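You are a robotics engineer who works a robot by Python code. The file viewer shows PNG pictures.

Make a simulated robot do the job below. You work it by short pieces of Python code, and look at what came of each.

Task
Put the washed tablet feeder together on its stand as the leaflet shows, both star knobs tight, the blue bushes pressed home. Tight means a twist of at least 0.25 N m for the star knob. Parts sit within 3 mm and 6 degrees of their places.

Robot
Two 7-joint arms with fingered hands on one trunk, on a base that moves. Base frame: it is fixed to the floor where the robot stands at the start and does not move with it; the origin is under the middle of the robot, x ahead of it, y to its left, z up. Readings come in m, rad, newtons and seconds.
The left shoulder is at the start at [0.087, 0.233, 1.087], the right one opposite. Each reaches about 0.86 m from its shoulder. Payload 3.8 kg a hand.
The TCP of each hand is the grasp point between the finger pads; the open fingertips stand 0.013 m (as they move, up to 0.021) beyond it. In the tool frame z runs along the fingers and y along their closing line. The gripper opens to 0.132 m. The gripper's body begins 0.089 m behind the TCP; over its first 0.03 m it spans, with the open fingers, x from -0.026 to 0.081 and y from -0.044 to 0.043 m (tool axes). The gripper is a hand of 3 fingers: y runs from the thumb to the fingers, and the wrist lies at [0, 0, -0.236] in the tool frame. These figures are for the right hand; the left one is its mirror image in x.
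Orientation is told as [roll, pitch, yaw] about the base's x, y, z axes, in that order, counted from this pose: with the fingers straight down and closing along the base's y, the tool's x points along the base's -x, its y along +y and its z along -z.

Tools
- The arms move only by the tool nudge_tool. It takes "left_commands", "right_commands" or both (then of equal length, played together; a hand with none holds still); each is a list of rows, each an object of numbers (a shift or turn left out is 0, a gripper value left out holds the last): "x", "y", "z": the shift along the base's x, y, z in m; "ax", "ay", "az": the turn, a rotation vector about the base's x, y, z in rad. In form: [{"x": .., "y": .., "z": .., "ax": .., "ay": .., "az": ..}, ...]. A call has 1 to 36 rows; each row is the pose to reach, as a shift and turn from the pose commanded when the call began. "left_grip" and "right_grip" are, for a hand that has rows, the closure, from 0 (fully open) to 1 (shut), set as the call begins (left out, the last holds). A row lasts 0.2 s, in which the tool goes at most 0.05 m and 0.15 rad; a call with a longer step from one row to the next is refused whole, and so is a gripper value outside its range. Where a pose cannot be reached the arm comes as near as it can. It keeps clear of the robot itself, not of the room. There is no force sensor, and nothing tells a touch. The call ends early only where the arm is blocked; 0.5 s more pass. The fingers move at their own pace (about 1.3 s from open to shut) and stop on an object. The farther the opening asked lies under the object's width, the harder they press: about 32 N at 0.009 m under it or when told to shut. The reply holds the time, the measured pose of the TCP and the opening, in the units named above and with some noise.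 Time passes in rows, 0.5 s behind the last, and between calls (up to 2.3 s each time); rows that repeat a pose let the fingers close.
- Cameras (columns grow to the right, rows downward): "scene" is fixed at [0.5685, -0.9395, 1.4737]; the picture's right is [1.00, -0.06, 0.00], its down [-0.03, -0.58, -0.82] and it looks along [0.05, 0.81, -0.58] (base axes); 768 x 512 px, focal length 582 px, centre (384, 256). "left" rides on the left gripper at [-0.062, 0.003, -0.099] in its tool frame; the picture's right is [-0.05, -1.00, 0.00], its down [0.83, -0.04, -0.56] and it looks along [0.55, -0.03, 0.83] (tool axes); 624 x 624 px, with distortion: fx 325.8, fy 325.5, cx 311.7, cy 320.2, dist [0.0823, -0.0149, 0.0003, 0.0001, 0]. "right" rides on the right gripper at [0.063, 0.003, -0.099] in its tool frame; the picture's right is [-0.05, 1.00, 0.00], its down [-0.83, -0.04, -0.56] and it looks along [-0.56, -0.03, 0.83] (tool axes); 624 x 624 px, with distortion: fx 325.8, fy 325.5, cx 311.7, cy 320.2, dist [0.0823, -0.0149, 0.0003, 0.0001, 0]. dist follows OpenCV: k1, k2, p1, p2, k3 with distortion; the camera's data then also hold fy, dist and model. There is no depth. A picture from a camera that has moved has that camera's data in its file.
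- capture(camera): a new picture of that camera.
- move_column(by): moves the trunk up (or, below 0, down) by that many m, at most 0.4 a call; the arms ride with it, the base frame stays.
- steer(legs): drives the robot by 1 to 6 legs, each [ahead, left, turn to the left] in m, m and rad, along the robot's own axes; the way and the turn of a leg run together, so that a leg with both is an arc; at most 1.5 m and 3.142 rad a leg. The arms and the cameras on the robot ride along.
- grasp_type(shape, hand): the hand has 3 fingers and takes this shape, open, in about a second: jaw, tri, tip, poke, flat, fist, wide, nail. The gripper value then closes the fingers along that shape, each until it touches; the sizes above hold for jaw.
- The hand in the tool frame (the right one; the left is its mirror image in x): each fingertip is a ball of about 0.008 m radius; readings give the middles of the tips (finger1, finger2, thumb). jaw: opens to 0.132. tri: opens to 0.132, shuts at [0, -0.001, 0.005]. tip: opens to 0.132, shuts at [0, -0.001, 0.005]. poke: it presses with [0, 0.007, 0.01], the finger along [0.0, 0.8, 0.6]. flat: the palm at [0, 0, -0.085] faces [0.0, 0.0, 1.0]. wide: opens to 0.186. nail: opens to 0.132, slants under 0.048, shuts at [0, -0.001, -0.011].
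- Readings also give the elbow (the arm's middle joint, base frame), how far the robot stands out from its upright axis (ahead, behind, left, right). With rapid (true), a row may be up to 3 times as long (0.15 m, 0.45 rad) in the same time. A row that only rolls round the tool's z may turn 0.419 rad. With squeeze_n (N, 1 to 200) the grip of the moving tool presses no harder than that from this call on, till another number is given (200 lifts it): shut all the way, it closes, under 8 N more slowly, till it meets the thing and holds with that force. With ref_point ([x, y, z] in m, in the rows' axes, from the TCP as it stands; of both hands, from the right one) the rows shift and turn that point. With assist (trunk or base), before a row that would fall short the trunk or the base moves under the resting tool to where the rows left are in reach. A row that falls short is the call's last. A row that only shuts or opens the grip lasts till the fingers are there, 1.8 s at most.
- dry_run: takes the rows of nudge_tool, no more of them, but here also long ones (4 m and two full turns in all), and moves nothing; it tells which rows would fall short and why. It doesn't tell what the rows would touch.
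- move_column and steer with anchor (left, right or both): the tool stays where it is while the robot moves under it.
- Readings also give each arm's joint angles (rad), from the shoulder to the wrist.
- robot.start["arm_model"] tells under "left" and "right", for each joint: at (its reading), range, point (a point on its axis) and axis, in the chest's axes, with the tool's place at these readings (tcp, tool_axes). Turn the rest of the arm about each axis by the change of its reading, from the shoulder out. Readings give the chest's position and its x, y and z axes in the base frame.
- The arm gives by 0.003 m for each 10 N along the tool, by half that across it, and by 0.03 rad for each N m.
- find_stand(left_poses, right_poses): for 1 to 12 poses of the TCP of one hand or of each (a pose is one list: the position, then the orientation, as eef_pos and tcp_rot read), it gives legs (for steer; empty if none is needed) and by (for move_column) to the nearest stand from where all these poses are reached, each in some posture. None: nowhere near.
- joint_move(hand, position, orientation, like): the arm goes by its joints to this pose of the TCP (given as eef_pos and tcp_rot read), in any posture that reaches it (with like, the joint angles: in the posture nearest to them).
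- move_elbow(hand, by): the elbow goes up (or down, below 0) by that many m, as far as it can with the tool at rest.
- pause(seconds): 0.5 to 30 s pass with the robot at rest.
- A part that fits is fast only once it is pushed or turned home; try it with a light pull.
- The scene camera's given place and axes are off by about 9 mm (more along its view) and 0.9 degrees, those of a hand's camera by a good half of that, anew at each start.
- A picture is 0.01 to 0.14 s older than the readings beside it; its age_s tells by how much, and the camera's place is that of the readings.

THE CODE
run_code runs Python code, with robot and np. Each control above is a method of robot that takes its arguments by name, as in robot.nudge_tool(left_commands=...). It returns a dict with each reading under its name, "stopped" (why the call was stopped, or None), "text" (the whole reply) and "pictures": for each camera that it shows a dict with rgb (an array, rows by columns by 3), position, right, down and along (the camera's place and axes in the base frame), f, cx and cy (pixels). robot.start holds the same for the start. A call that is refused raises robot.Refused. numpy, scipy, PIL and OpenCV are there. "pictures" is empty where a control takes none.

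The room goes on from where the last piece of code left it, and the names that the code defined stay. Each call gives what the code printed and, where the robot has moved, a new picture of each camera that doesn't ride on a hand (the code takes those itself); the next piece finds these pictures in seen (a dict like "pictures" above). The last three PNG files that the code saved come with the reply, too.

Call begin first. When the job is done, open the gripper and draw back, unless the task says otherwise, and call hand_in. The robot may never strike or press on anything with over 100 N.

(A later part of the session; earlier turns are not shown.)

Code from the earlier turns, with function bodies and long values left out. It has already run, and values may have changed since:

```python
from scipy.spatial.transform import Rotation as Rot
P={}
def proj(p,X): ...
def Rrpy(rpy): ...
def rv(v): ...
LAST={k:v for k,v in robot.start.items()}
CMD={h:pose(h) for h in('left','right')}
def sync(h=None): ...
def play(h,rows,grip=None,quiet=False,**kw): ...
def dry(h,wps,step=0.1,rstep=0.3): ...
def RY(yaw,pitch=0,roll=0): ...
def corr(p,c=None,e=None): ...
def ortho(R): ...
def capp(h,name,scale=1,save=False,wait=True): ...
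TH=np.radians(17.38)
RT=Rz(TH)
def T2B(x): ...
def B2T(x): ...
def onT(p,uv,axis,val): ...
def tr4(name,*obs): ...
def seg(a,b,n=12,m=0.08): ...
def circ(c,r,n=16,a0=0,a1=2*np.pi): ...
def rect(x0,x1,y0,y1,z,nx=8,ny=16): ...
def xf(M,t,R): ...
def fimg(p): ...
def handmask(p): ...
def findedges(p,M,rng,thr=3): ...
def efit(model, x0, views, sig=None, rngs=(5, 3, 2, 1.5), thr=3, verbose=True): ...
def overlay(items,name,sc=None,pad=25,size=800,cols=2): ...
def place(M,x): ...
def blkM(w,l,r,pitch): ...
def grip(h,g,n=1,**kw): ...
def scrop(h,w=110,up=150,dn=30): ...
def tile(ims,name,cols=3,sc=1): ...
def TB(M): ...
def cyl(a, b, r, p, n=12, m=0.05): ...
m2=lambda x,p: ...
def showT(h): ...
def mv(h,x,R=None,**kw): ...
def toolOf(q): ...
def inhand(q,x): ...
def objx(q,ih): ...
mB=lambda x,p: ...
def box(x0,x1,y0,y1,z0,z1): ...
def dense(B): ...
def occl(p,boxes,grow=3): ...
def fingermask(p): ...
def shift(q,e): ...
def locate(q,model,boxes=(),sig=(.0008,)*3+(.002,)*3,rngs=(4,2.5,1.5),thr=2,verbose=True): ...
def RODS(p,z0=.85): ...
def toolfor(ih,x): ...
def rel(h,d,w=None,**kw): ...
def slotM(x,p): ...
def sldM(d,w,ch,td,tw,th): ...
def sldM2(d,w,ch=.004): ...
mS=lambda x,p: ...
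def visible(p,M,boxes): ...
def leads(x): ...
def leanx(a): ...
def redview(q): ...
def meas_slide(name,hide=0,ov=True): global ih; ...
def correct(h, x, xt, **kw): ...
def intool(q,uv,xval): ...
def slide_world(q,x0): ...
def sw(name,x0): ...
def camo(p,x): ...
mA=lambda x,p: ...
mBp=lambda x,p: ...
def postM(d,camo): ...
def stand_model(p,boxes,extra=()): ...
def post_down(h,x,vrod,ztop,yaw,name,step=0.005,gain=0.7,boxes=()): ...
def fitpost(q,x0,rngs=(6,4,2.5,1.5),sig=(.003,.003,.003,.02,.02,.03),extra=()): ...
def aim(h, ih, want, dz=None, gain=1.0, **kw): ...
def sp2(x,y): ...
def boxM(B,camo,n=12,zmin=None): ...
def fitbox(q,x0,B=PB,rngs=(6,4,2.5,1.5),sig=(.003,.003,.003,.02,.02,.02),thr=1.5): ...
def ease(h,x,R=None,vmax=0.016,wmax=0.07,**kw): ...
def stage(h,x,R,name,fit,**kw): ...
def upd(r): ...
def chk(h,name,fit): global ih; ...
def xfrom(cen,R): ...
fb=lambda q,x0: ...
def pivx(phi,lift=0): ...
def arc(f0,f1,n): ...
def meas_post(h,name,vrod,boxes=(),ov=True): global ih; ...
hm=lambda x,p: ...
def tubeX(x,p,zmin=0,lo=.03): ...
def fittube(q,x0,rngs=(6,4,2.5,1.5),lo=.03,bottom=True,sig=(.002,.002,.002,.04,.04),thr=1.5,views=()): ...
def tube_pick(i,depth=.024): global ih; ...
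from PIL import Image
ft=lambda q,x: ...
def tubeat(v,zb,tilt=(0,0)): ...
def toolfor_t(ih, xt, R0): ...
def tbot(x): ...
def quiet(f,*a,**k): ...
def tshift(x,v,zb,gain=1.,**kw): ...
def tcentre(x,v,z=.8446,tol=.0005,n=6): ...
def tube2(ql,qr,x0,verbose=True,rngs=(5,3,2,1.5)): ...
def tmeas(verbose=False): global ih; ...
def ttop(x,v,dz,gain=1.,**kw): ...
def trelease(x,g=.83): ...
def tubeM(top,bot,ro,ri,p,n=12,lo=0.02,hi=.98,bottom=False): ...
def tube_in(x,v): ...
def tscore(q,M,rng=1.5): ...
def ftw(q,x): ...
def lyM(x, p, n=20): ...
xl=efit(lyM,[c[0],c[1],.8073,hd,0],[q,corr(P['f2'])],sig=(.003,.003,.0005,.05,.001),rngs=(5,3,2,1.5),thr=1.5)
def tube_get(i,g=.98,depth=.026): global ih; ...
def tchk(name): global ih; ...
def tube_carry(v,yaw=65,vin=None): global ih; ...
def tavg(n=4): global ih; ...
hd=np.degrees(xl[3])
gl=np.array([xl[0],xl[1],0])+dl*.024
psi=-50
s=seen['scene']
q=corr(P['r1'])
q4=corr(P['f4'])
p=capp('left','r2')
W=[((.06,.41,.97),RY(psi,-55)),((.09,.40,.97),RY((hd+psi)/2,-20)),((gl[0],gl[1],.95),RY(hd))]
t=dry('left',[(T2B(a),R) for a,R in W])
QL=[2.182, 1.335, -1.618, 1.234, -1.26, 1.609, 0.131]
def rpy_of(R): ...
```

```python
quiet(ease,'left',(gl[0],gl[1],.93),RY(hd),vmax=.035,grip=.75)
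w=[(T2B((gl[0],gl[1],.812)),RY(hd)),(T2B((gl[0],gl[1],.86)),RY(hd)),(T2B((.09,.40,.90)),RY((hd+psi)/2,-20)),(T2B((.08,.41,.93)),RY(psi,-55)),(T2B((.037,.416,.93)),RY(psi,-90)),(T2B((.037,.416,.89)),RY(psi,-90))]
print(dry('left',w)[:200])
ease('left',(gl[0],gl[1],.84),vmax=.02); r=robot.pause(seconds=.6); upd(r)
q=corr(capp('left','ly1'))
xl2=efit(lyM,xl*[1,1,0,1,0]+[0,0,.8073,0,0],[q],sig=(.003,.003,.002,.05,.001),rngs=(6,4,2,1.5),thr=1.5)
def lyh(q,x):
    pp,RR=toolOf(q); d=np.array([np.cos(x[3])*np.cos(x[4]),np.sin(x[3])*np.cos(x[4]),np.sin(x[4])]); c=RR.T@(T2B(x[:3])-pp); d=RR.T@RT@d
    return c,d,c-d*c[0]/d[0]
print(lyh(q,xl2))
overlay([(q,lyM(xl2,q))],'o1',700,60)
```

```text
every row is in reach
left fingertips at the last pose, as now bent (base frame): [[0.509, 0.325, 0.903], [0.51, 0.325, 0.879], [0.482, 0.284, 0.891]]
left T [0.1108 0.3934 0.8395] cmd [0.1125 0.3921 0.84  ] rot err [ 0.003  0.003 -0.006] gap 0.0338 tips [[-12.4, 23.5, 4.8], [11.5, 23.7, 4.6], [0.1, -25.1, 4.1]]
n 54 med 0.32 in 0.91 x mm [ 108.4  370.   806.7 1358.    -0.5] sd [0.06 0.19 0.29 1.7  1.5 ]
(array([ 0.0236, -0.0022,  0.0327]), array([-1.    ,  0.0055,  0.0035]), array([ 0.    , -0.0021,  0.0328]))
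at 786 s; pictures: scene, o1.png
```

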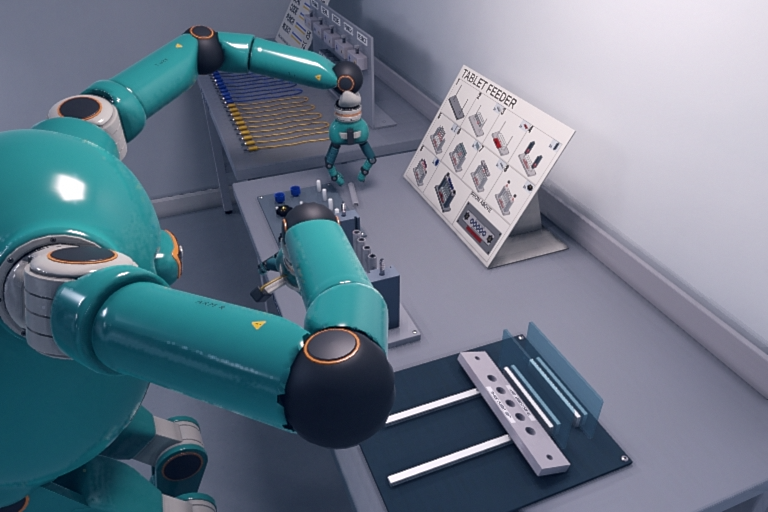

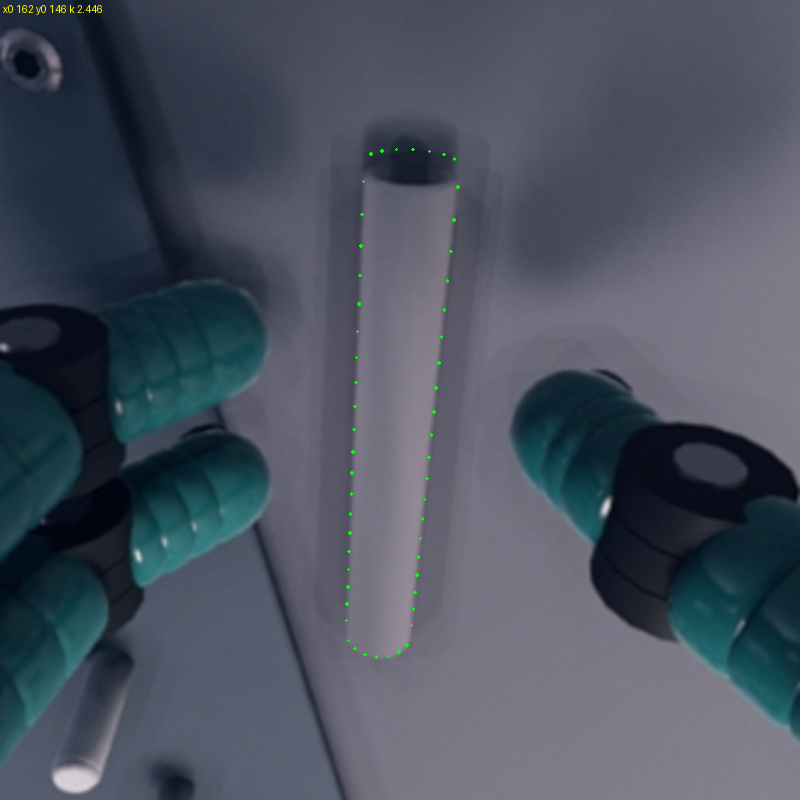

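```python
grip('left',.8,n=2)
d=CMD['left'][1]@np.array([0,-.0014,.020]); mv('left',B2T(CMD['left'][0]+d),step=.005)
r=robot.pause(seconds=.5); upd(r)
q=corr(capp('left','ly1')); xl2=efit(lyM,xl2,[q],sig=(.003,.003,.002,.05,.001),rngs=(6,4,2,1.5),thr=1.5); c=lyh(q,xl2)[2]; print(c)
d=CMD['left'][1]@np.array([0,(c[1]+.0006)*.7,c[2]-.0052]); mv('left',B2T(CMD['left'][0]+d),step=.002)
r=robot.pause(seconds=.5); upd(r)
q=corr(capp('left','ly1')); xl2=efit(lyM,xl2,[q],sig=(.003,.003,.002,.05,.001),rngs=(6,4,2,1.5),thr=1.5); c=lyh(q,xl2)[2]; print(c)
grip('left',1,squeeze_n=15); r=robot.pause(seconds=.6); upd(r); showT('left')
q=corr(capp('left','ly2')); xl3=efit(lyM,xl2,[q],sig=(.003,.003,.002,.05,.01),rngs=(6,4,2,1.5),thr=1.5); print(lyh(q,xl3))
overlay([(q,lyM(xl3,q))],'o1',700,60)
```

```text
left T [0.1117 0.3911 0.8192] cmd [0.1139 0.3918 0.82  ] rot err [ 0.005  0.003 -0.006] gap 0.0265 tips [[-11.9, 20.9, 4.5], [12.3, 20.5, 4.9], [0.4, -22.2, 4.0]]
n 52 med 0.15 in 0.94 x mm [ 108.   369.   805.6 1358.1  -18.9] sd [0.04 0.17 0.33 1.15 5.49]
[ 0.     -0.0004  0.0145]
left T [0.1127 0.3919 0.814 ] cmd [0.1138 0.3918 0.8107] rot err [ 0.005 -0.    -0.005] gap 0.0265 tips [[-11.9, 20.9, 4.5], [12.3, 20.5, 4.9], [-0.2, -21.1, 4.4]]
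n 52 med 0.09 in 0.92 x mm [ 108.1  368.9  805.  1357.5  -18.9] sd [0.04 0.15 0.16 1.   0.98]
[0.     0.0006 0.0092]
left T [0.1148 0.3912 0.8145] cmd [0.1138 0.3918 0.8107] rot err [ 0.004 -0.005 -0.003] gap 0.0094 tips [[-12.4, 11.4, 4.8], [11.8, 10.5, 6.2], [0.4, -12.8, 3.9]]
n 44 med 0.19 in 0.89 x mm [ 109.5  369.2  805.1 1337.6  -19.6] sd [0.04 0.22 0.41 1.42 6.31]
(array([ 0.0231, -0.0006,  0.0081]), array([-0.9996, -0.0159,  0.0228]), array([ 0.    , -0.001 ,  0.0087]))
at 794 s; pictures: scene, o1.png
```

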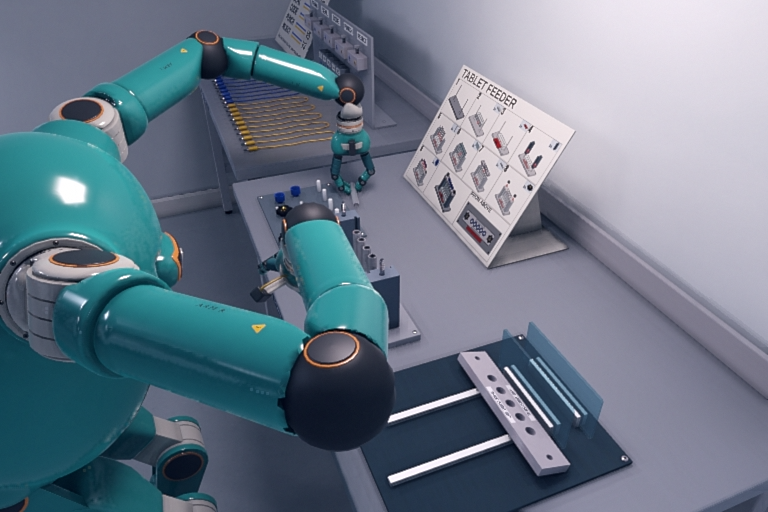

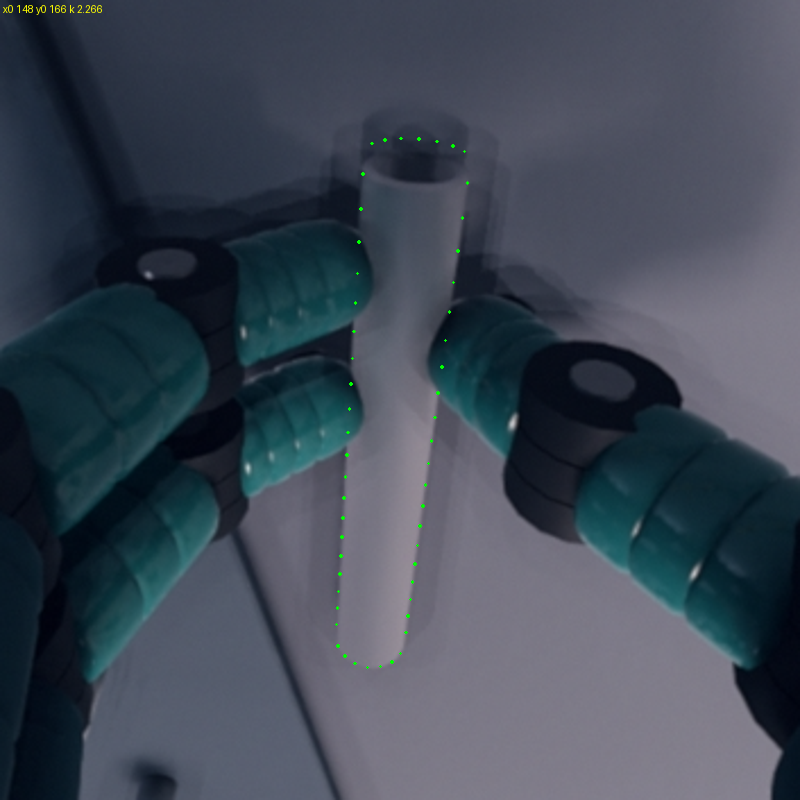

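```python
def lychk(name,x0):
    q=corr(capp('left',name)); pp,RR=toolOf(q); c,d=x0; cc=B2T(pp+RR@c); dd=RT.T@RR@d
    def m(x,p): return ly3(x,p,cc,dd)
    x=efit(m,np.zeros(5),[q],sig=(.003,.003,.003,.04,.04),rngs=(7,4,2,1.5),thr=1.5,verbose=False)
    c2,d2=ly3p(x,cc,dd); lychk.ov=[(q,m(x,q))]; lychk.T=(c2,d2); lychk.q=q
    c=RR.T@(T2B(c2)-pp); d=RR.T@RT@d2; E,nn,ok=efit.F[0]
    print(name,'centre',np.round(c*1000,1),'dir',np.round(d,3),'at x=0',np.round((c-d*c[0]/d[0])*1000,1),'n',ok.sum(),'gap',LAST['left_finger_gap']); return c,d
def ly3p(x,cc,dd):
    e1=np.cross(dd,[.3,.5,.8]); e1/=np.linalg.norm(e1); e2=np.cross(e1,dd); d=dd+x[3]*e1+x[4]*e2
    return cc+x[:3],d/np.linalg.norm(d)
def ly3(x,p,cc,dd,n=20):
    c,d=ly3p(x,cc,dd); L=[cyl(T2B(c-.047*d),T2B(c+.047*d),.007,p,n,0)]
    e1=np.cross(d,[.3,.5,.8]); e1/=np.linalg.norm(e1); e2=np.cross(e1,d); cam=B2T(p['position'])
    for s in (-1,1):
        o=c+s*.05*d; w=cam-o; a0=np.arctan2(w@e2,w@e1)
        for a in np.linspace(a0-1.1,a0+1.1,7):
            L.append(np.r_[T2B(o+.007*(np.cos(a)*e1+np.sin(a)*e2)),RT@(-np.sin(a)*e1+np.cos(a)*e2)][None])
    return np.vstack(L)
cd=lychk('ly3',lyh(q,xl3)[:2])
c=B2T(CMD['left'][0]); ease('left',(c[0],c[1],.83),vmax=.004)
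r=robot.pause(seconds=1); upd(r)
cd=lychk('ly4',cd)
overlay(lychk.ov,'o1',700,60)
```

```text
ly3 centre [23.9 -0.6  7.9] dir [-1.    -0.014  0.008] at x=0 [ 0.  -0.9  8.1] n 46 gap 0.0094
left T [0.1127 0.3925 0.8325] cmd [0.1138 0.3918 0.83  ] rot err [ 0.007  0.    -0.006] gap 0.0002 tips [[-11.8, 3.0, 4.5], [12.4, 3.9, 3.6], [0.3, -5.5, 3.4]]
ly4 centre [31.5  0.1 13.2] dir [-0.985 -0.051  0.162] at x=0 [ 0.  -1.5 18.4] n 29 gap 0.0002
at 798 s; pictures: scene, o1.png
```

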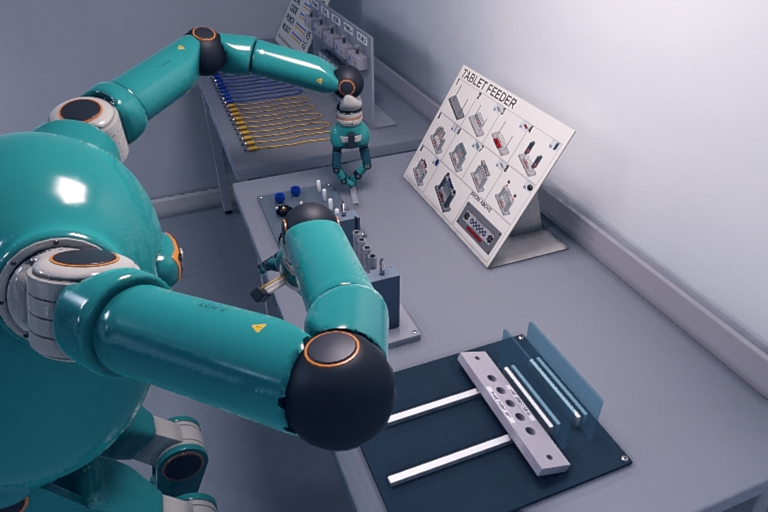

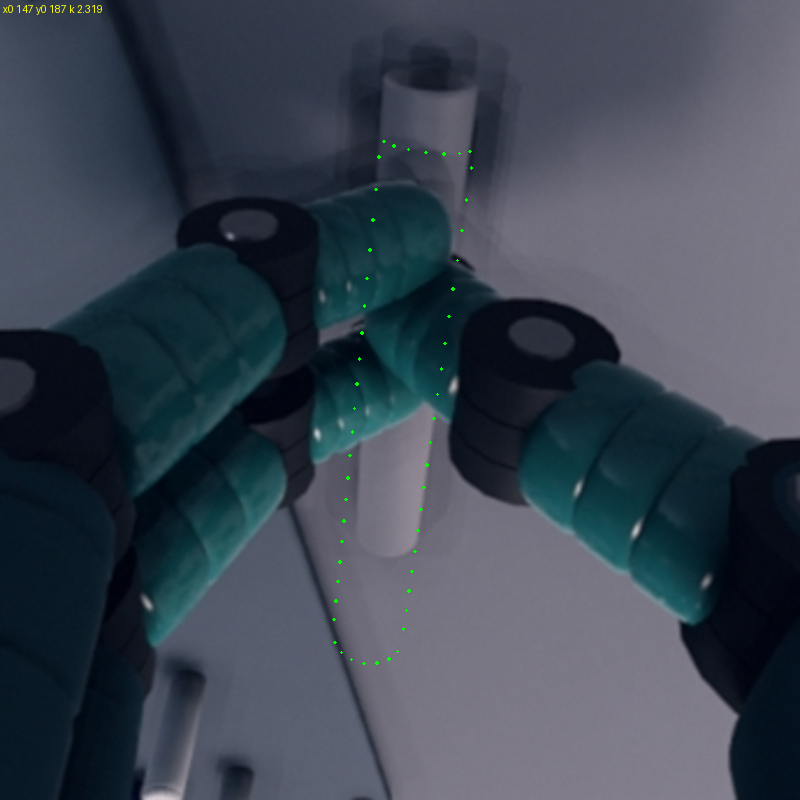

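```python
ease('left',(c[0],c[1],.86),vmax=.015)
r=upd(robot.grasp_type(shape='nail',hand='left')); print(LAST['left_fingertips'],LAST['left_finger_gap'])
ims=[]
for g in (.64,.78,.9):
    grip('left',g,n=3,squeeze_n=200); r=robot.pause(seconds=.6); upd(r); print(g,LAST['left_finger_gap'],LAST['left_fingertips'])
    ims.append(capp('left','n%d'%(g*100))['rgb'][130:560,100:520])
Image.fromarray(np.hstack(ims)).save('now0.png')
```

```text
left T [0.1134 0.3918 0.8613] cmd [0.1138 0.3918 0.86  ] rot err [ 0.007  0.    -0.006] gap 0.0002 tips [[-12.4, 1.6, 4.3], [12.0, 1.6, 4.0], [0.4, -2.9, 2.2]]
[[-0.0118, 0.0677, 0.0084], [0.0121, 0.0658, 0.0073], [-0.0001, -0.0699, 0.0065]] 0.1235
0.64 0.0484 [[-0.0119, 0.0308, -0.011], [0.0129, 0.0311, -0.0112], [0.0003, -0.0316, -0.0107]]
0.78 0.0272 [[-0.012, 0.0226, -0.0111], [0.0122, 0.0225, -0.0115], [-0.0007, -0.0248, -0.0129]]
0.9 0.0123 [[-0.0125, 0.0143, -0.0111], [0.0123, 0.0141, -0.0109], [0.0003, -0.0149, -0.0115]]
at 809 s; pictures: scene, now0.png
```

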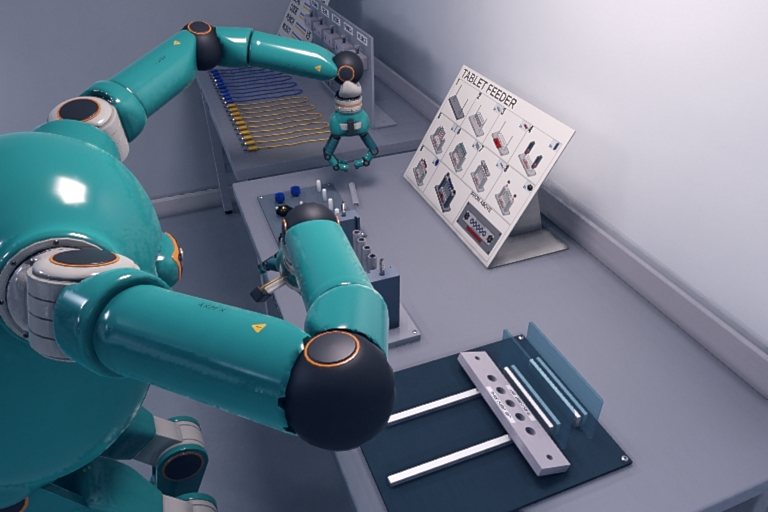

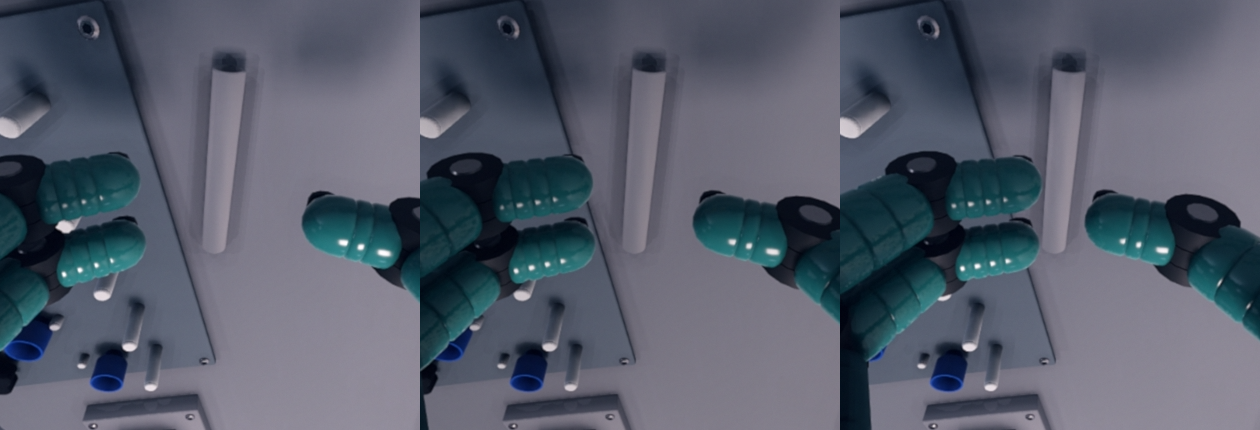

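```python
grip('left',.81,n=3); r=robot.pause(seconds=.5); upd(r); print(LAST['left_finger_gap'])
q=corr(capp('left','ly1')); xl2=efit(lyM,xl3*[1,1,0,1,0]+[0,0,.8068,0,0],[q],sig=(.003,.003,.001,.05,.001),rngs=(6,4,2,1.5),thr=1.5); cc,dd,c=lyh(q,xl2); print(cc,dd,c)
hd=np.degrees(xl2[3]); gl=xl2[:3]+.024*np.array([np.cos(xl2[3]),np.sin(xl2[3]),0])
ease('left',(gl[0],gl[1],.815),RY(hd),vmax=.012); r=robot.pause(seconds=.5); upd(r)
q=corr(capp('left','ly1')); xl2=efit(lyM,xl2,[q],sig=(.003,.003,.001,.05,.001),rngs=(6,4,2,1.5),thr=1.5); cc,dd,c=lyh(q,xl2); print(cc,dd,c)
d=CMD['left'][1]@np.array([0,(c[1]+.0006)*.8,.011]); mv('left',B2T(CMD['left'][0]+d),step=.003)
for k in range(3):
    rel('left',(0,0,-.002),step=.001)
    if B2T(np.array(LAST['left_eef_pos']))[2]-B2T(CMD['left'][0])[2]>.0016: break
q=corr(capp('left','ly1')); xl2=efit(lyM,xl2,[q],sig=(.003,.003,.001,.05,.001),rngs=(6,4,2,1.5),thr=1.5); cc,dd,c=lyh(q,xl2); print(cc,dd,c)
Image.fromarray(q['rgb']).save('now0.png')
```

```text
0.0235
n 54 med 0.39 in 0.81 x mm [ 110.1  371.   807.9 1335.2   -0.4] sd [0.09 0.21 0.4  2.24 1.23]
[ 0.0214 -0.0018  0.0528] [-0.9999 -0.0173  0.0037] [ 0.     -0.0021  0.0528]
left T [0.1137 0.394  0.815 ] cmd [0.1157 0.3943 0.815 ] rot err [ 0.004  0.004 -0.003] gap 0.0236 tips [[-11.4, 19.4, -10.5], [12.7, 20.5, -11.0], [-0.4, -20.8, -12.1]]
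n 52 med 0.24 in 0.94 x mm [ 108.8  368.9  805.8 1336.7   -1.3] sd [0.05 0.18 0.28 1.24 3.22]
[ 0.0264 -0.001   0.0095] [-1.      0.0028  0.0034] [ 0.     -0.0009  0.0096]
left T [0.1143 0.3935 0.8049] cmd [0.116  0.3943 0.804 ] rot err [ 0.004  0.004 -0.003] gap 0.0236 tips [[-11.4, 19.4, -10.5], [12.7, 20.5, -11.0], [-0.4, -20.8, -12.1]]
left T [0.1153 0.3933 0.8024] cmd [0.116  0.3943 0.802 ] rot err [ 0.004  0.004 -0.005] gap 0.0236 tips [[-11.4, 19.4, -10.5], [12.7, 20.5, -11.0], [-0.4, -20.8, -12.1]]
left T [0.1138 0.395  0.7998] cmd [0.116  0.3943 0.8   ] rot err [ 0.004  0.004 -0.003] gap 0.0236 tips [[-11.4, 19.4, -10.5], [12.7, 20.5, -11.0], [-0.4, -20.8, -12.1]]
left T [0.1162 0.3925 0.7981] cmd [0.116  0.3943 0.798 ] rot err [ 0.004  0.004 -0.005] gap 0.0236 tips [[-11.4, 19.4, -10.5], [12.7, 20.5, -11.0], [-0.4, -20.8, -12.1]]
n 54 med 0.09 in 0.94 x mm [ 109.3  367.3  805.4 1337.    -1.1] sd [0.03 0.12 0.12 0.79 0.99]
[ 0.0268  0.0001 -0.0077] [-1.      0.0033  0.0029] [ 0.      0.0002 -0.0077]
at 818 s; pictures: scene, now0.png
```

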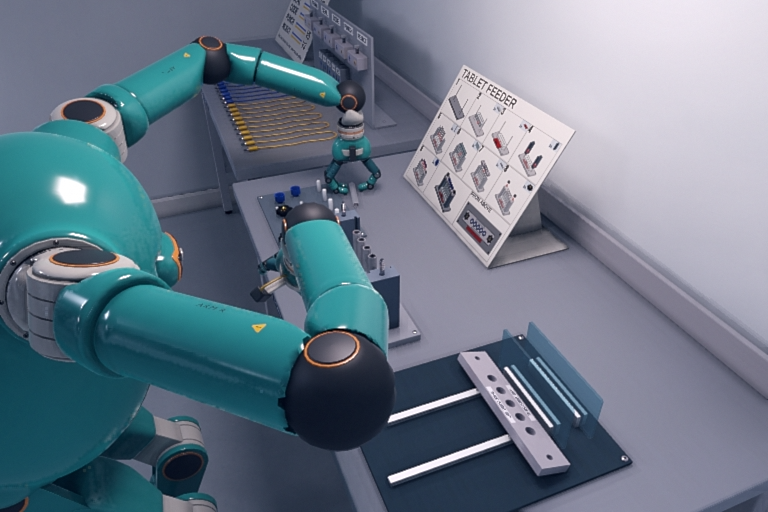

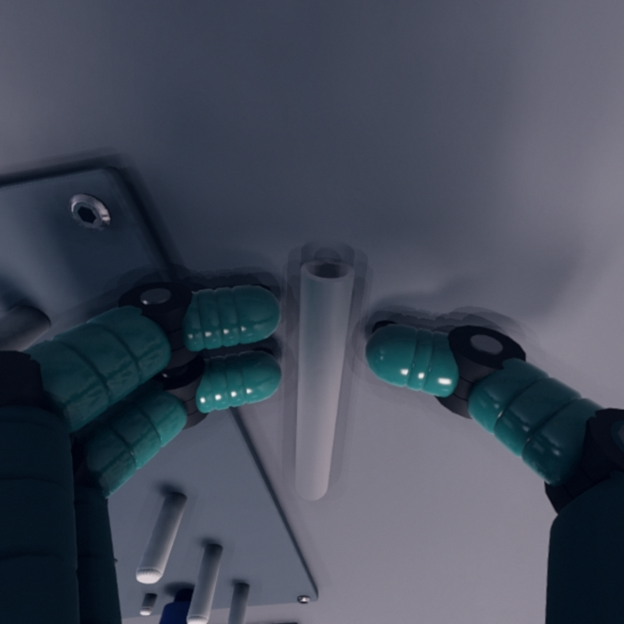

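```python
for k in range(3):
    c0=c[2]; rel('left',(0,0,-.0015),step=.001); r=robot.pause(seconds=.5); upd(r)
    q=corr(capp('left','ly1')); xl2=efit(lyM,xl2,[q],sig=(.003,.003,.001,.05,.001),rngs=(6,4,2,1.5),thr=1.5,verbose=False); cc,dd,c=lyh(q,xl2); print(c)
    if c0-c[2]<.0005: break
grip('left',1,squeeze_n=6); r=robot.pause(seconds=1); upd(r); showT('left')
cd=lychk('ly3',(cc,dd))
overlay(lychk.ov,'o1',700,60)
```

```text
left T [0.1159 0.3931 0.798 ] cmd [0.116  0.3943 0.7965] rot err [ 0.004  0.004 -0.003] gap 0.0246 tips [[-11.4, 19.4, -10.5], [12.7, 20.5, -11.0], [-0.4, -20.8, -12.1]]
[ 0.     -0.0004 -0.0075]
left T [0.1133 0.3941 0.7973] cmd [0.116  0.3943 0.7965] rot err [ 0.006  0.007 -0.002] gap 0.0099 tips [[-12.6, 11.2, -10.8], [11.0, 12.0, -11.7], [0.0, -15.0, -11.4]]
ly3 centre [26.6 -0.3 -8.6] dir [-0.999 -0.039  0.002] at x=0 [ 0.  -1.3 -8.6] n 47 gap 0.0099
at 822 s; pictures: scene, o1.png
```

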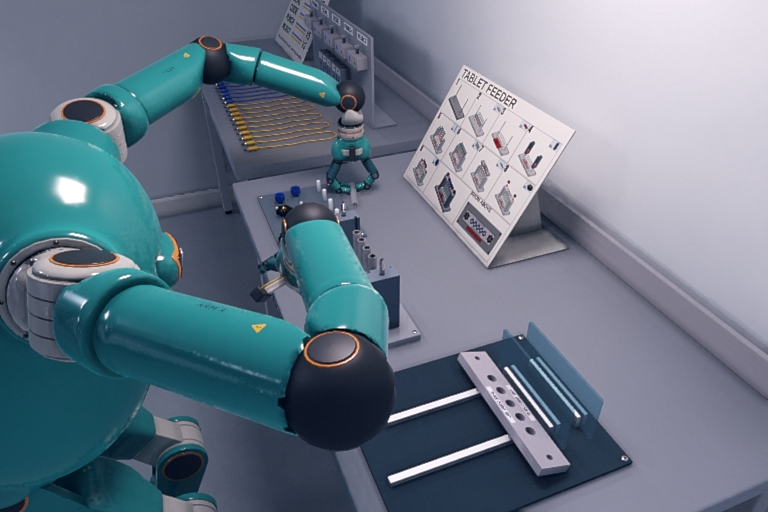

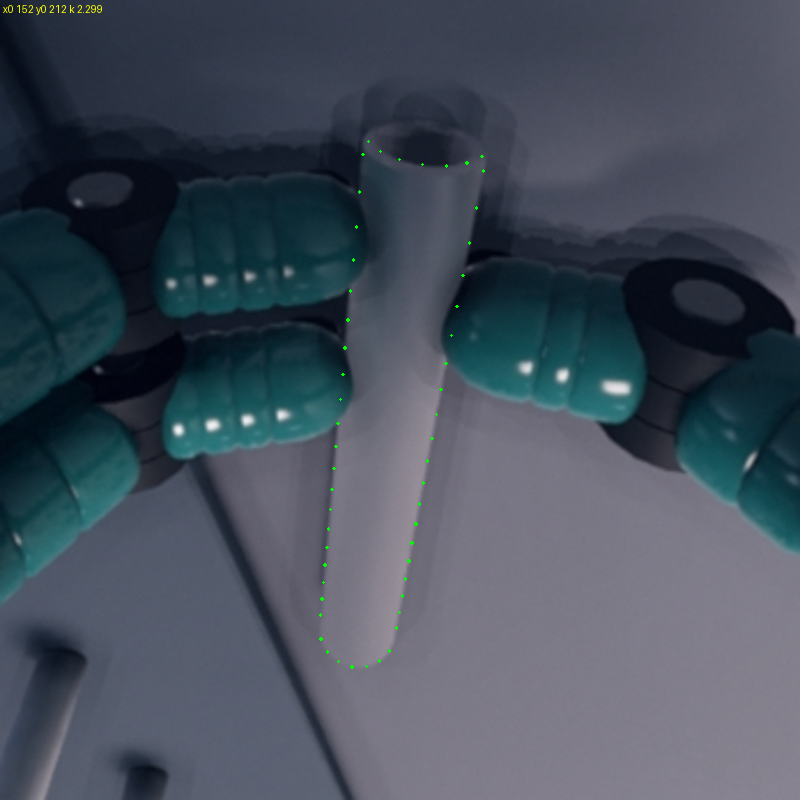

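```python
rel('left',(0,0,.016),step=.008); r=robot.pause(seconds=1); upd(r)
cd=lychk('ly4',cd); r=robot.pause(seconds=3); upd(r); cd=lychk('ly4',cd); print(LAST['left_fingertips'])
overlay(lychk.ov,'o1',700,60)
```

```text
left T [0.1143 0.3946 0.8137] cmd [0.116  0.3943 0.8125] rot err [ 0.006  0.002 -0.003] gap 0.0098 tips [[-12.6, 11.2, -10.8], [11.0, 12.0, -11.7], [0.0, -15.0, -11.4]]
ly4 centre [31.2  1.1 -5. ] dir [-0.996 -0.093  0.004] at x=0 [ 0.  -1.8 -4.8] n 32 gap 0.0091
ly4 centre [32.5  1.1 -3.3] dir [-0.995 -0.096  0.024] at x=0 [ 0.  -2.  -2.5] n 34 gap 0.0087
[[-0.0116, 0.01, -0.0113], [0.011, 0.012, -0.0117], [0.0005, -0.0145, -0.0127]]
at 828 s; pictures: scene, o1.png
```

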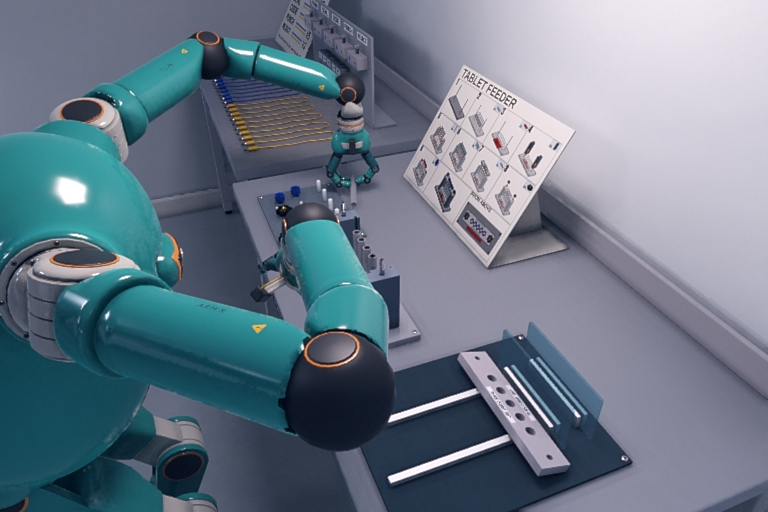

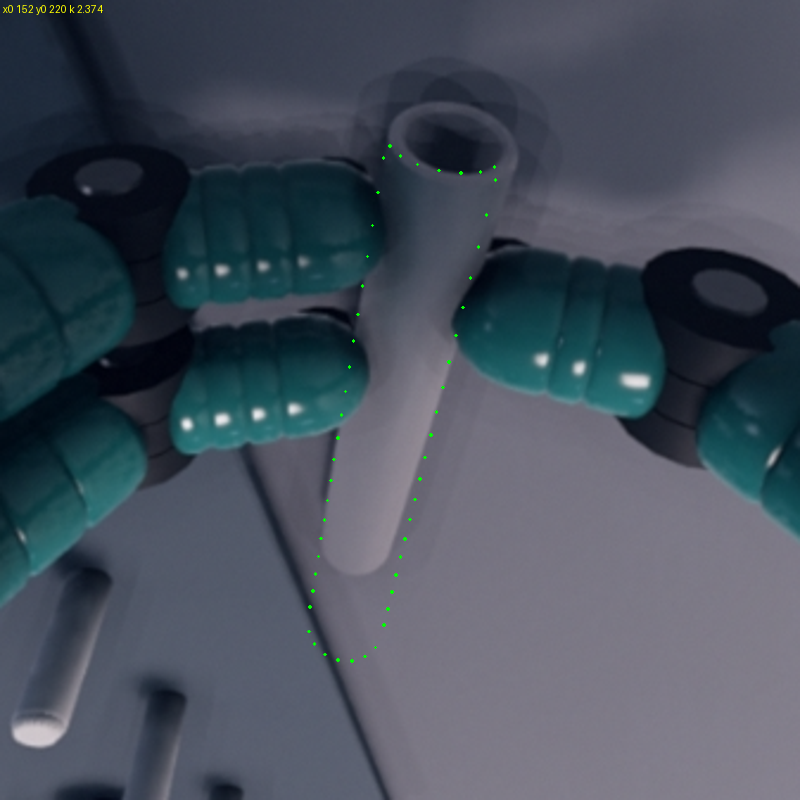

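```python
def lyfit(q,cd,pitches):
    pp,RR=toolOf(q); best=None
    for pt in pitches:
      for zc in (-.011,-.008):
       for yw in (-.03,-.09,-.14):
        d=np.array([-np.cos(pt),yw*np.cos(pt),-np.sin(pt)]); d/=np.linalg.norm(d); c=np.array([0,-.001,zc])-d*cd
        cc=B2T(pp+RR@c); dd=RT.T@RR@d; m=lambda x,p: ly3(x,p,cc,dd)
        x=efit(m,np.zeros(5),[q],sig=(.003,.003,.003,.04,.04),rngs=(7,4,2,1.5),thr=1.5,verbose=False)
        M=m(x,q); E,nn,ok=findedges(q,M,1.5,1.5); e=np.abs(((proj(q,M[:,:3])-E)*nn).sum(1)); g=ok*np.exp(-.5*(e/.7)**2); sc=g.sum()+2*g[-14:].sum()
        if best is None or sc>best[0]: best=(sc,ly3p(x,cc,dd),M)
    c2,d2=best[1]; lychk.ov=[(q,best[2])]; lychk.T=(c2,d2); c=RR.T@(T2B(c2)-pp); d=RR.T@RT@d2
    g=c+d*((np.array([0,0,-.011])-c)@d)
    print('sc',round(best[0]),'pitch',np.round(np.degrees(np.arcsin(d2[2])),1),'dir',np.round(d,3),'nearest grip',np.round(g*1000,1),'from centre',round((g-c)@d*1000,1),'far end T',np.round(c2-.05*d2,4),'gap',LAST['left_finger_gap']); return c,d
cd=lyfit(lychk.q,.0266,(.15,.2,.25))
overlay(lychk.ov,'o1',700,60)
```

```text
sc 63 pitch 11.8 dir [-0.976 -0.079 -0.202] nearest grip [-0.6 -1.6 -7.6] from centre 27.1 far end T [0.0934 0.3235 0.8053] gap 0.0087
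at 828 s; pictures: o1.png
```

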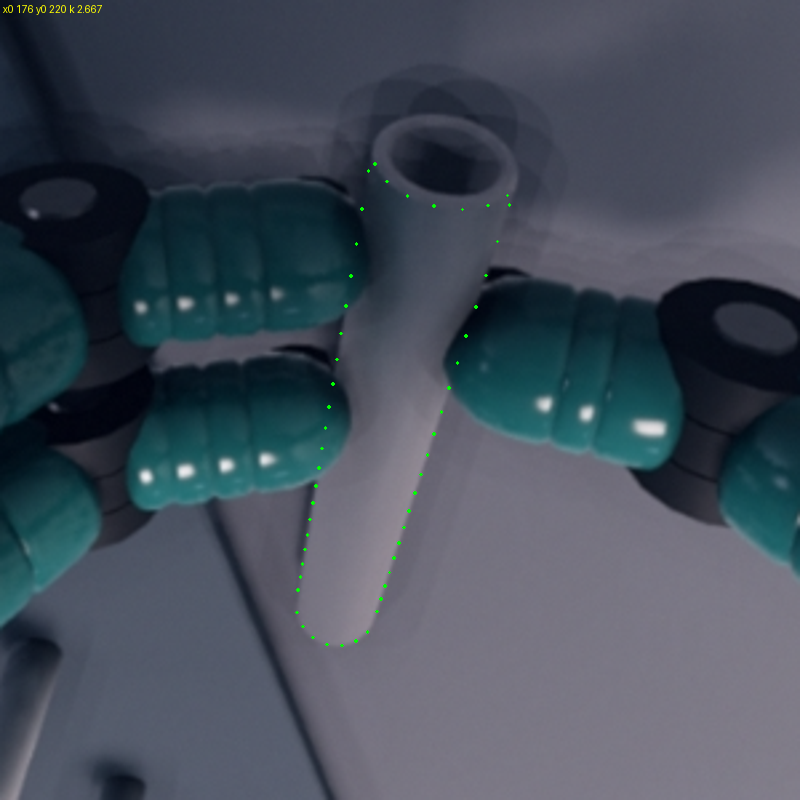

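```python
F=lychk.T[0]-.05*lychk.T[1]; hdir=lychk.T[1]*[1,1,0]; hdir/=np.linalg.norm(hdir); Rr=.077
def arcpos(th): return Rr*(np.cos(th)*hdir+np.sin(th)*np.array([0,0,1.]))
th0=np.radians(11.8); c0=B2T(CMD['left'][0])
def arcto(deg,deg0):
    rows=[(T2B(c0+arcpos(t)-arcpos(th0)),CMD['left'][1]) for t in np.radians(np.linspace(deg0,deg,7)[1:])]
    play('left',rows,quiet=True); r=robot.pause(seconds=.6); upd(r)
    q=corr(capp('left','pv%d'%deg)); cd=lyfit(q,.027,np.radians([deg-12,deg-6,deg,deg+4])); print(LAST['left_fingertips']); return cd
cd=arcto(24,11.8); o1=lychk.ov
overlay(lychk.ov,'o1',700,60)
```

```text
sc 63 pitch 15.8 dir [-0.959 -0.089 -0.269] nearest grip [-1.  -2.1 -6.8] from centre 28.3 far end T [0.0911 0.3187 0.8138] gap 0.0089
[[-0.0121, 0.0101, -0.0123], [0.011, 0.012, -0.0117], [0.0005, -0.0145, -0.0127]]
at 831 s; pictures: scene, o1.png
```

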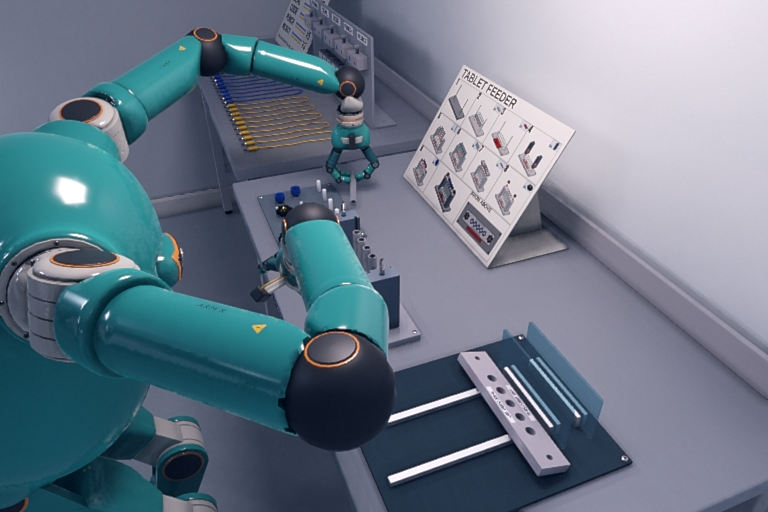

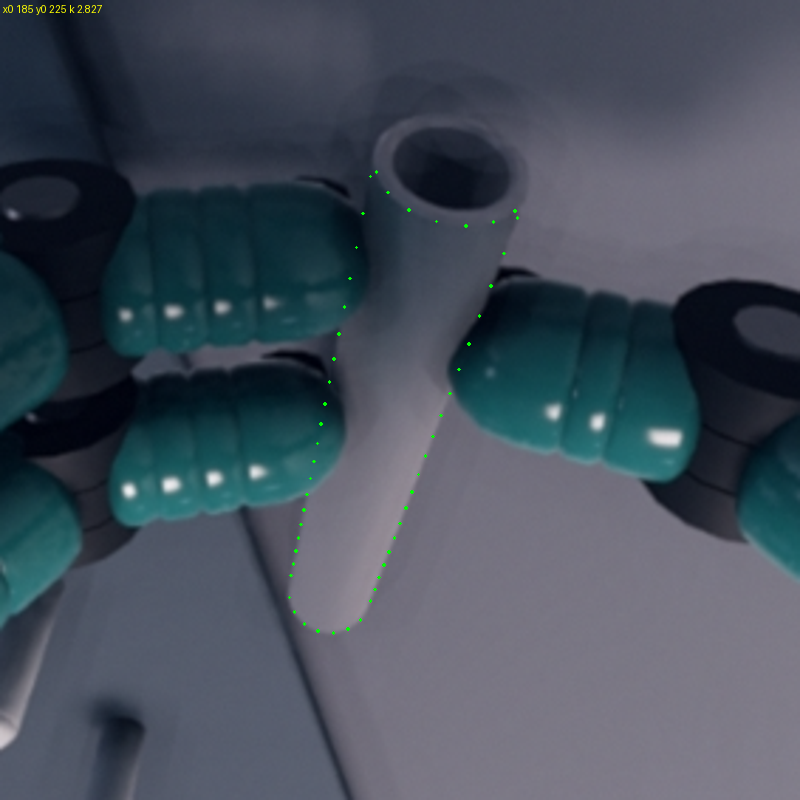

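```python
r=robot.pause(seconds=4); upd(r)
def lytrack(name):
    global cd
    q=corr(capp('left',name)); pt=-np.arcsin(cd[1][2]); cd=lyfit(q,.028,[pt-.05,pt,pt+.06]); return q
q=lytrack('pv')
def up_pose(cd,R0):
    a=R0@cd[1]; ax=np.cross(a,[0,0,1.]); return rv(ax/np.linalg.norm(ax)*np.arccos(a[2]))@R0
def far_pose(cd,R,uv,zf):
    f=RT.T@R@(cd[0]-.05*cd[1]); return np.array([uv[0],uv[1],zf-f[2]])
def foot_pose(cd,R,ft_):
    return np.array(ft_)-RT.T@R@(cd[0]-.05*cd[1])
Rf=up_pose(cd,RY(psi,-74)); print(np.degrees(rpy_of(Rf))-[0,0,np.degrees(TH)])
W=[(far_pose(cd,RY(hd),(.112,.392),.848),RY(hd)),(far_pose(cd,RY(14,-20),(.10,.40),.848),RY(14,-20)),(far_pose(cd,RY(psi,-50),(.09,.41),.848),RY(psi,-50)),(foot_pose(cd,Rf,(.07,.41,.846)),Rf),(foot_pose(cd,Rf,(.0372,.416,.843)),Rf),(foot_pose(cd,Rf,(.0372,.416,.812)),Rf)]
for a,R in W: print(np.round(a,3))
print(dry('left',[(T2B(a),R) for a,R in W])[:300])
```

```text
sc 66 pitch 14.9 dir [-0.964 -0.081 -0.254] nearest grip [-1.1 -1.9 -6.4] from centre 28.6 far end T [0.0915 0.318  0.8145] gap 0.0086
[-17.7522 -74.5468 -32.9021]
[0.112 0.392 0.862]
[0.1   0.4   0.886]
[0.09  0.41  0.914]
[0.075 0.407 0.922]
[0.042 0.413 0.919]
[0.042 0.413 0.888]
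every row is in reach
left fingertips at the last pose, as now bent (base frame): [[0.498, 0.319, 0.902], [0.493, 0.323, 0.879], [0.481, 0.3, 0.893]]
at 835 s; pictures: scene
```

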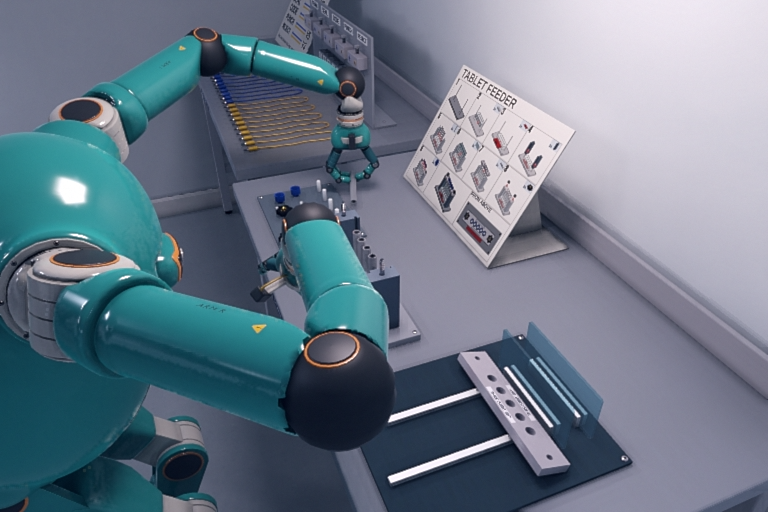

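```python
for k,(a,R) in enumerate(W[:4]):
    quiet(ease,'left',a,R,vmax=.015,wmax=.08); print(LAST['left_joint angles'],LAST['stopped'])
    q=lytrack('pv')
    if LAST['left_finger_gap']<.003 or LAST['stopped']: break
overlay(lychk.ov,'o1',700,90)
```

```text
[2.058, 1.332, -1.726, 1.33, -1.272, 1.36, 0.14] None
sc 65 pitch 15.1 dir [-0.963 -0.08  -0.258] nearest grip [-1.  -1.8 -6.9] from centre 28.0 far end T [0.0903 0.3209 0.8485] gap 0.0086
[2.126, 1.597, -1.73, 1.792, -1.618, 1.127, -0.649] None
sc 55 pitch 32.3 dir [-0.972 -0.094 -0.216] nearest grip [-1.8 -3.6 -1.4] from centre 33.8 far end T [0.0309 0.3869 0.8441] gap 0.0086
[1.822, 1.847, -1.646, 1.618, -0.435, 0.745, -2.836] None
sc 57 pitch 64.2 dir [-0.964 -0.083 -0.252] nearest grip [-0.9 -1.7 -7.1] from centre 27.5 far end T [0.0682 0.4419 0.8496] gap 0.0085
[0.298, 1.485, 0.058, 1.55, -0.339, 0.831, -3.0] None
sc 31 pitch 85.6 dir [-0.941 -0.114 -0.318] nearest grip [-1.7 -3.  -4.8] from centre 30.8 far end T [0.0755 0.4053 0.8446] gap 0.0074
at 852 s; pictures: scene, o1.png
```

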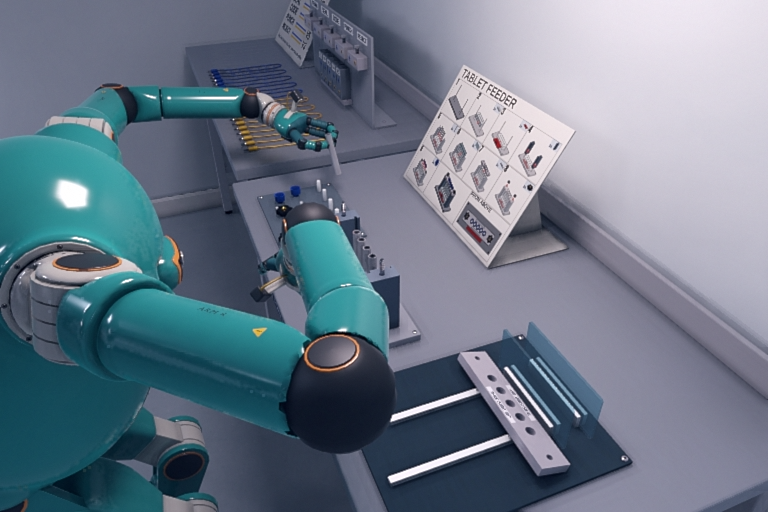

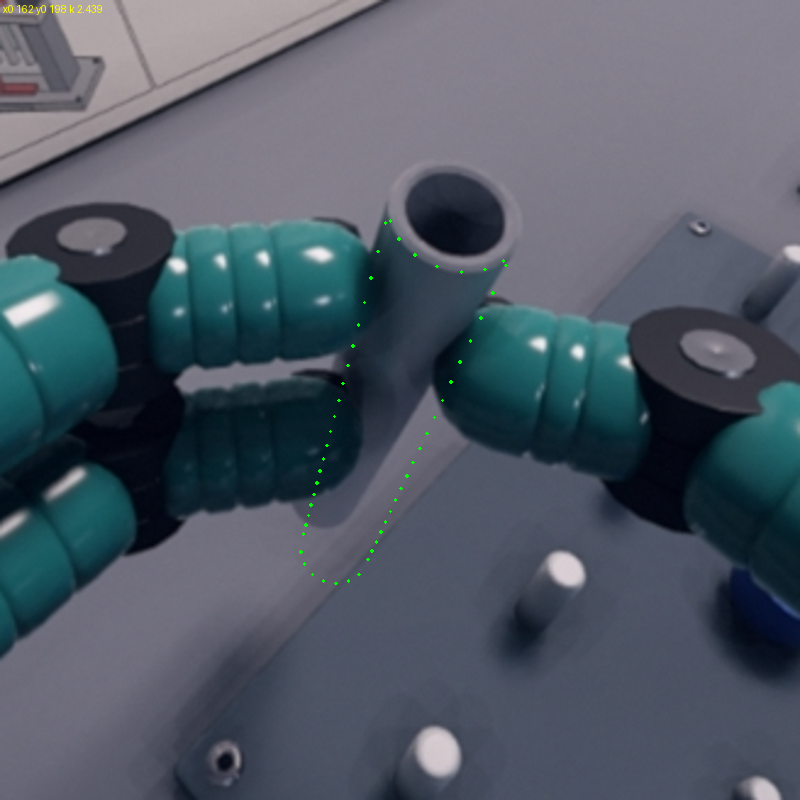

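```python
showT('left')
def lyfit(q,cds,pitches,yaws=(-.03,-.09,-.15)):
    pp,RR=toolOf(q); best=None
    for pt in pitches:
      for cd_ in np.atleast_1d(cds):
       for yw in yaws:
        d=np.array([-np.cos(pt),yw,-np.sin(pt)]); d/=np.linalg.norm(d); c=np.array([0,-.001,-.008])-d*cd_
        top=B2T(pp+RR@(c+.05*d)); dd=RT.T@RR@d; cc=top-.05*dd
        def m(x,p):
            c2,d2=ly3p(x,cc,dd); e1=np.cross(d2,[.3,.5,.8]); e1/=np.linalg.norm(e1); Rm=np.c_[e1,np.cross(d2,e1),d2]
            return np.vstack([TB(xf(circ((0,0,0),.0053,12),c2+.05*d2,Rm)),TB(xf(circ((0,0,0),.007,14),c2+.05*d2,Rm)),ly3(x,p,cc,dd)[:-7]])
        x=efit(m,np.zeros(5),[q],sig=(.003,.003,.003,.04,.04),rngs=(7,4,2,1.5),thr=1.5,verbose=False)
        M=m(x,q); E,nn,ok=findedges(q,M,1.5,1.5); e=np.abs(((proj(q,M[:,:3])-E)*nn).sum(1)); g=ok*np.exp(-.5*(e/.7)**2); sc=g.sum()+2*g[-7:].sum()
        if best is None or sc>best[0]: best=(sc,ly3p(x,cc,dd),M)
    c2,d2=best[1]; lychk.ov=[(q,best[2])]; lychk.T=(c2,d2); c=RR.T@(T2B(c2)-pp); d=RR.T@RT@d2
    g=c+d*((np.array([0,0,-.011])-c)@d); lyfit.sc=best[0]; lyfit.cd=(g-c)@d
    print('sc',round(best[0]),'T dir',np.round(d2,3),'in-hand pitch',round(np.degrees(-np.arcsin(d[2])),1),np.round(d,3),'grip',np.round(g*1000,1),'from centre',round((g-c)@d*1000,1),'foot T',np.round(c2-.05*d2,4),'gap',LAST['left_finger_gap']); return c,d
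cd=lyfit(q,(.028,.033),(.35,.42,.5,.58))
overlay(lychk.ov,'o1',700,90)
```

```text
left T [0.075  0.4068 0.923 ] cmd [0.0751 0.4066 0.9218] rot err [-0.002 -0.003  0.001] gap 0.0074 tips [[-11.8, 10.0, -11.9], [12.1, 10.9, -11.8], [0.6, -14.0, -12.5]]
sc 42 T dir [-0.175  0.145  0.974] in-hand pitch 27.5 [-0.879 -0.119 -0.461] grip [-2.3 -0.9 -6.4] from centre 33.9 foot T [0.0853 0.398  0.8444] gap 0.0074
at 852 s; pictures: o1.png
```

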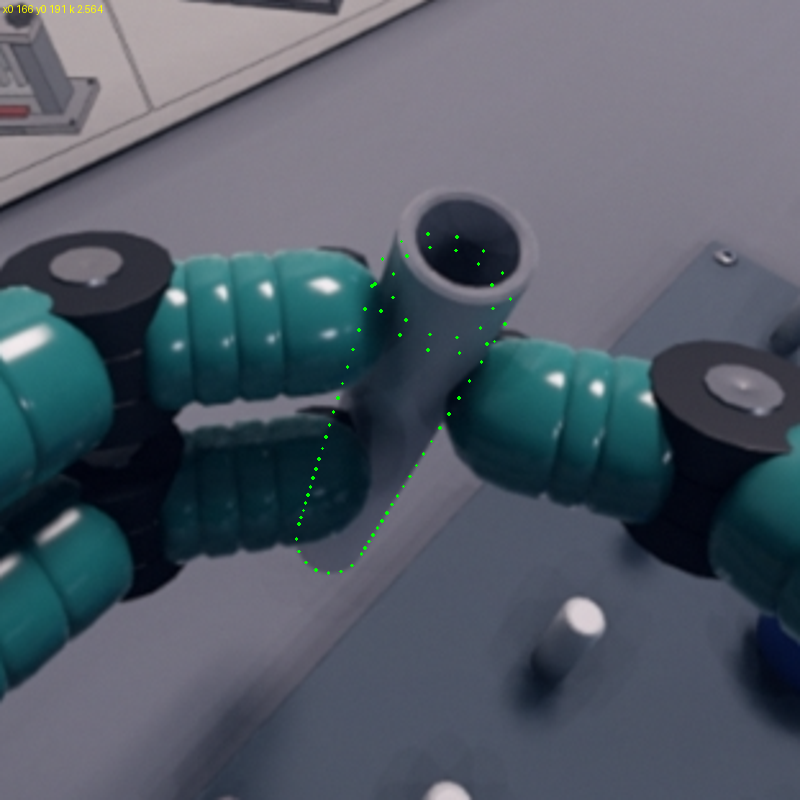

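```python
def rayT(q,uv):
    a=onT(q,uv,2,.5); o=B2T(q['position']); d=a-o; return o,d/np.linalg.norm(d)
def fitfree(q,c0,d0,rngs=(7,4,2,1.5),sig=(.003,.003,.003,.04,.04)):
    def m(x,p):
        c2,d2=ly3p(x,c0,d0); e1=np.cross(d2,[.3,.5,.8]); e1/=np.linalg.norm(e1); Rm=np.c_[e1,np.cross(d2,e1),d2]
        return np.vstack([TB(xf(circ((0,0,0),.0053,12),c2+.05*d2,Rm)),TB(xf(circ((0,0,0),.007,14),c2+.05*d2,Rm)),ly3(x,p,c0,d0)[:-7]])
    x=efit(m,np.zeros(5),[q],sig=sig,rngs=rngs,thr=1.5,verbose=False)
    M=m(x,q); E,nn,ok=findedges(q,M,1.5,1.5); e=np.abs(((proj(q,M[:,:3])-E)*nn).sum(1)); g=ok*np.exp(-.5*(e/.7)**2); sc=g.sum()+2*g[-7:].sum()
    c2,d2=ly3p(x,c0,d0); return sc,c2,d2,M
def rep(q,sc,c2,d2,M):
    pp,RR=toolOf(q); lychk.ov=[(q,M)]; lychk.T=(c2,d2); c=RR.T@(T2B(c2)-pp); d=RR.T@RT@d2; g=c+d*((np.array([0,0,-.011])-c)@d)
    print('sc',round(sc),'T dir',np.round(d2,3),'in-hand pitch',round(np.degrees(-np.arcsin(d[2])),1),np.round(d,3),'grip',np.round(g*1000,1),'from centre',round((g-c)@d*1000,1),'foot T',np.round(c2-.05*d2,4),'gap',LAST['left_finger_gap']); return c,d
o,r1=rayT(q,(347.7,286.9)); o,r2=rayT(q,(296.5,400)); top=o+r1*.0865
b=r2@(top-o); s_=b+np.sqrt(b*b-(top-o)@(top-o)+.01); bot=o+r2*s_
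cd=rep(q,*fitfree(q,(top+bot)/2,(top-bot)/.1))
overlay(lychk.ov,'o1',700,90)
```

```text
sc 58 T dir [-0.164  0.103  0.981] in-hand pitch 25.2 [-0.894 -0.138 -0.425] grip [-2.8 -1.9 -4.4] from centre 28.6 foot T [0.0841 0.3999 0.849 ] gap 0.0074
at 852 s; pictures: o1.png
```

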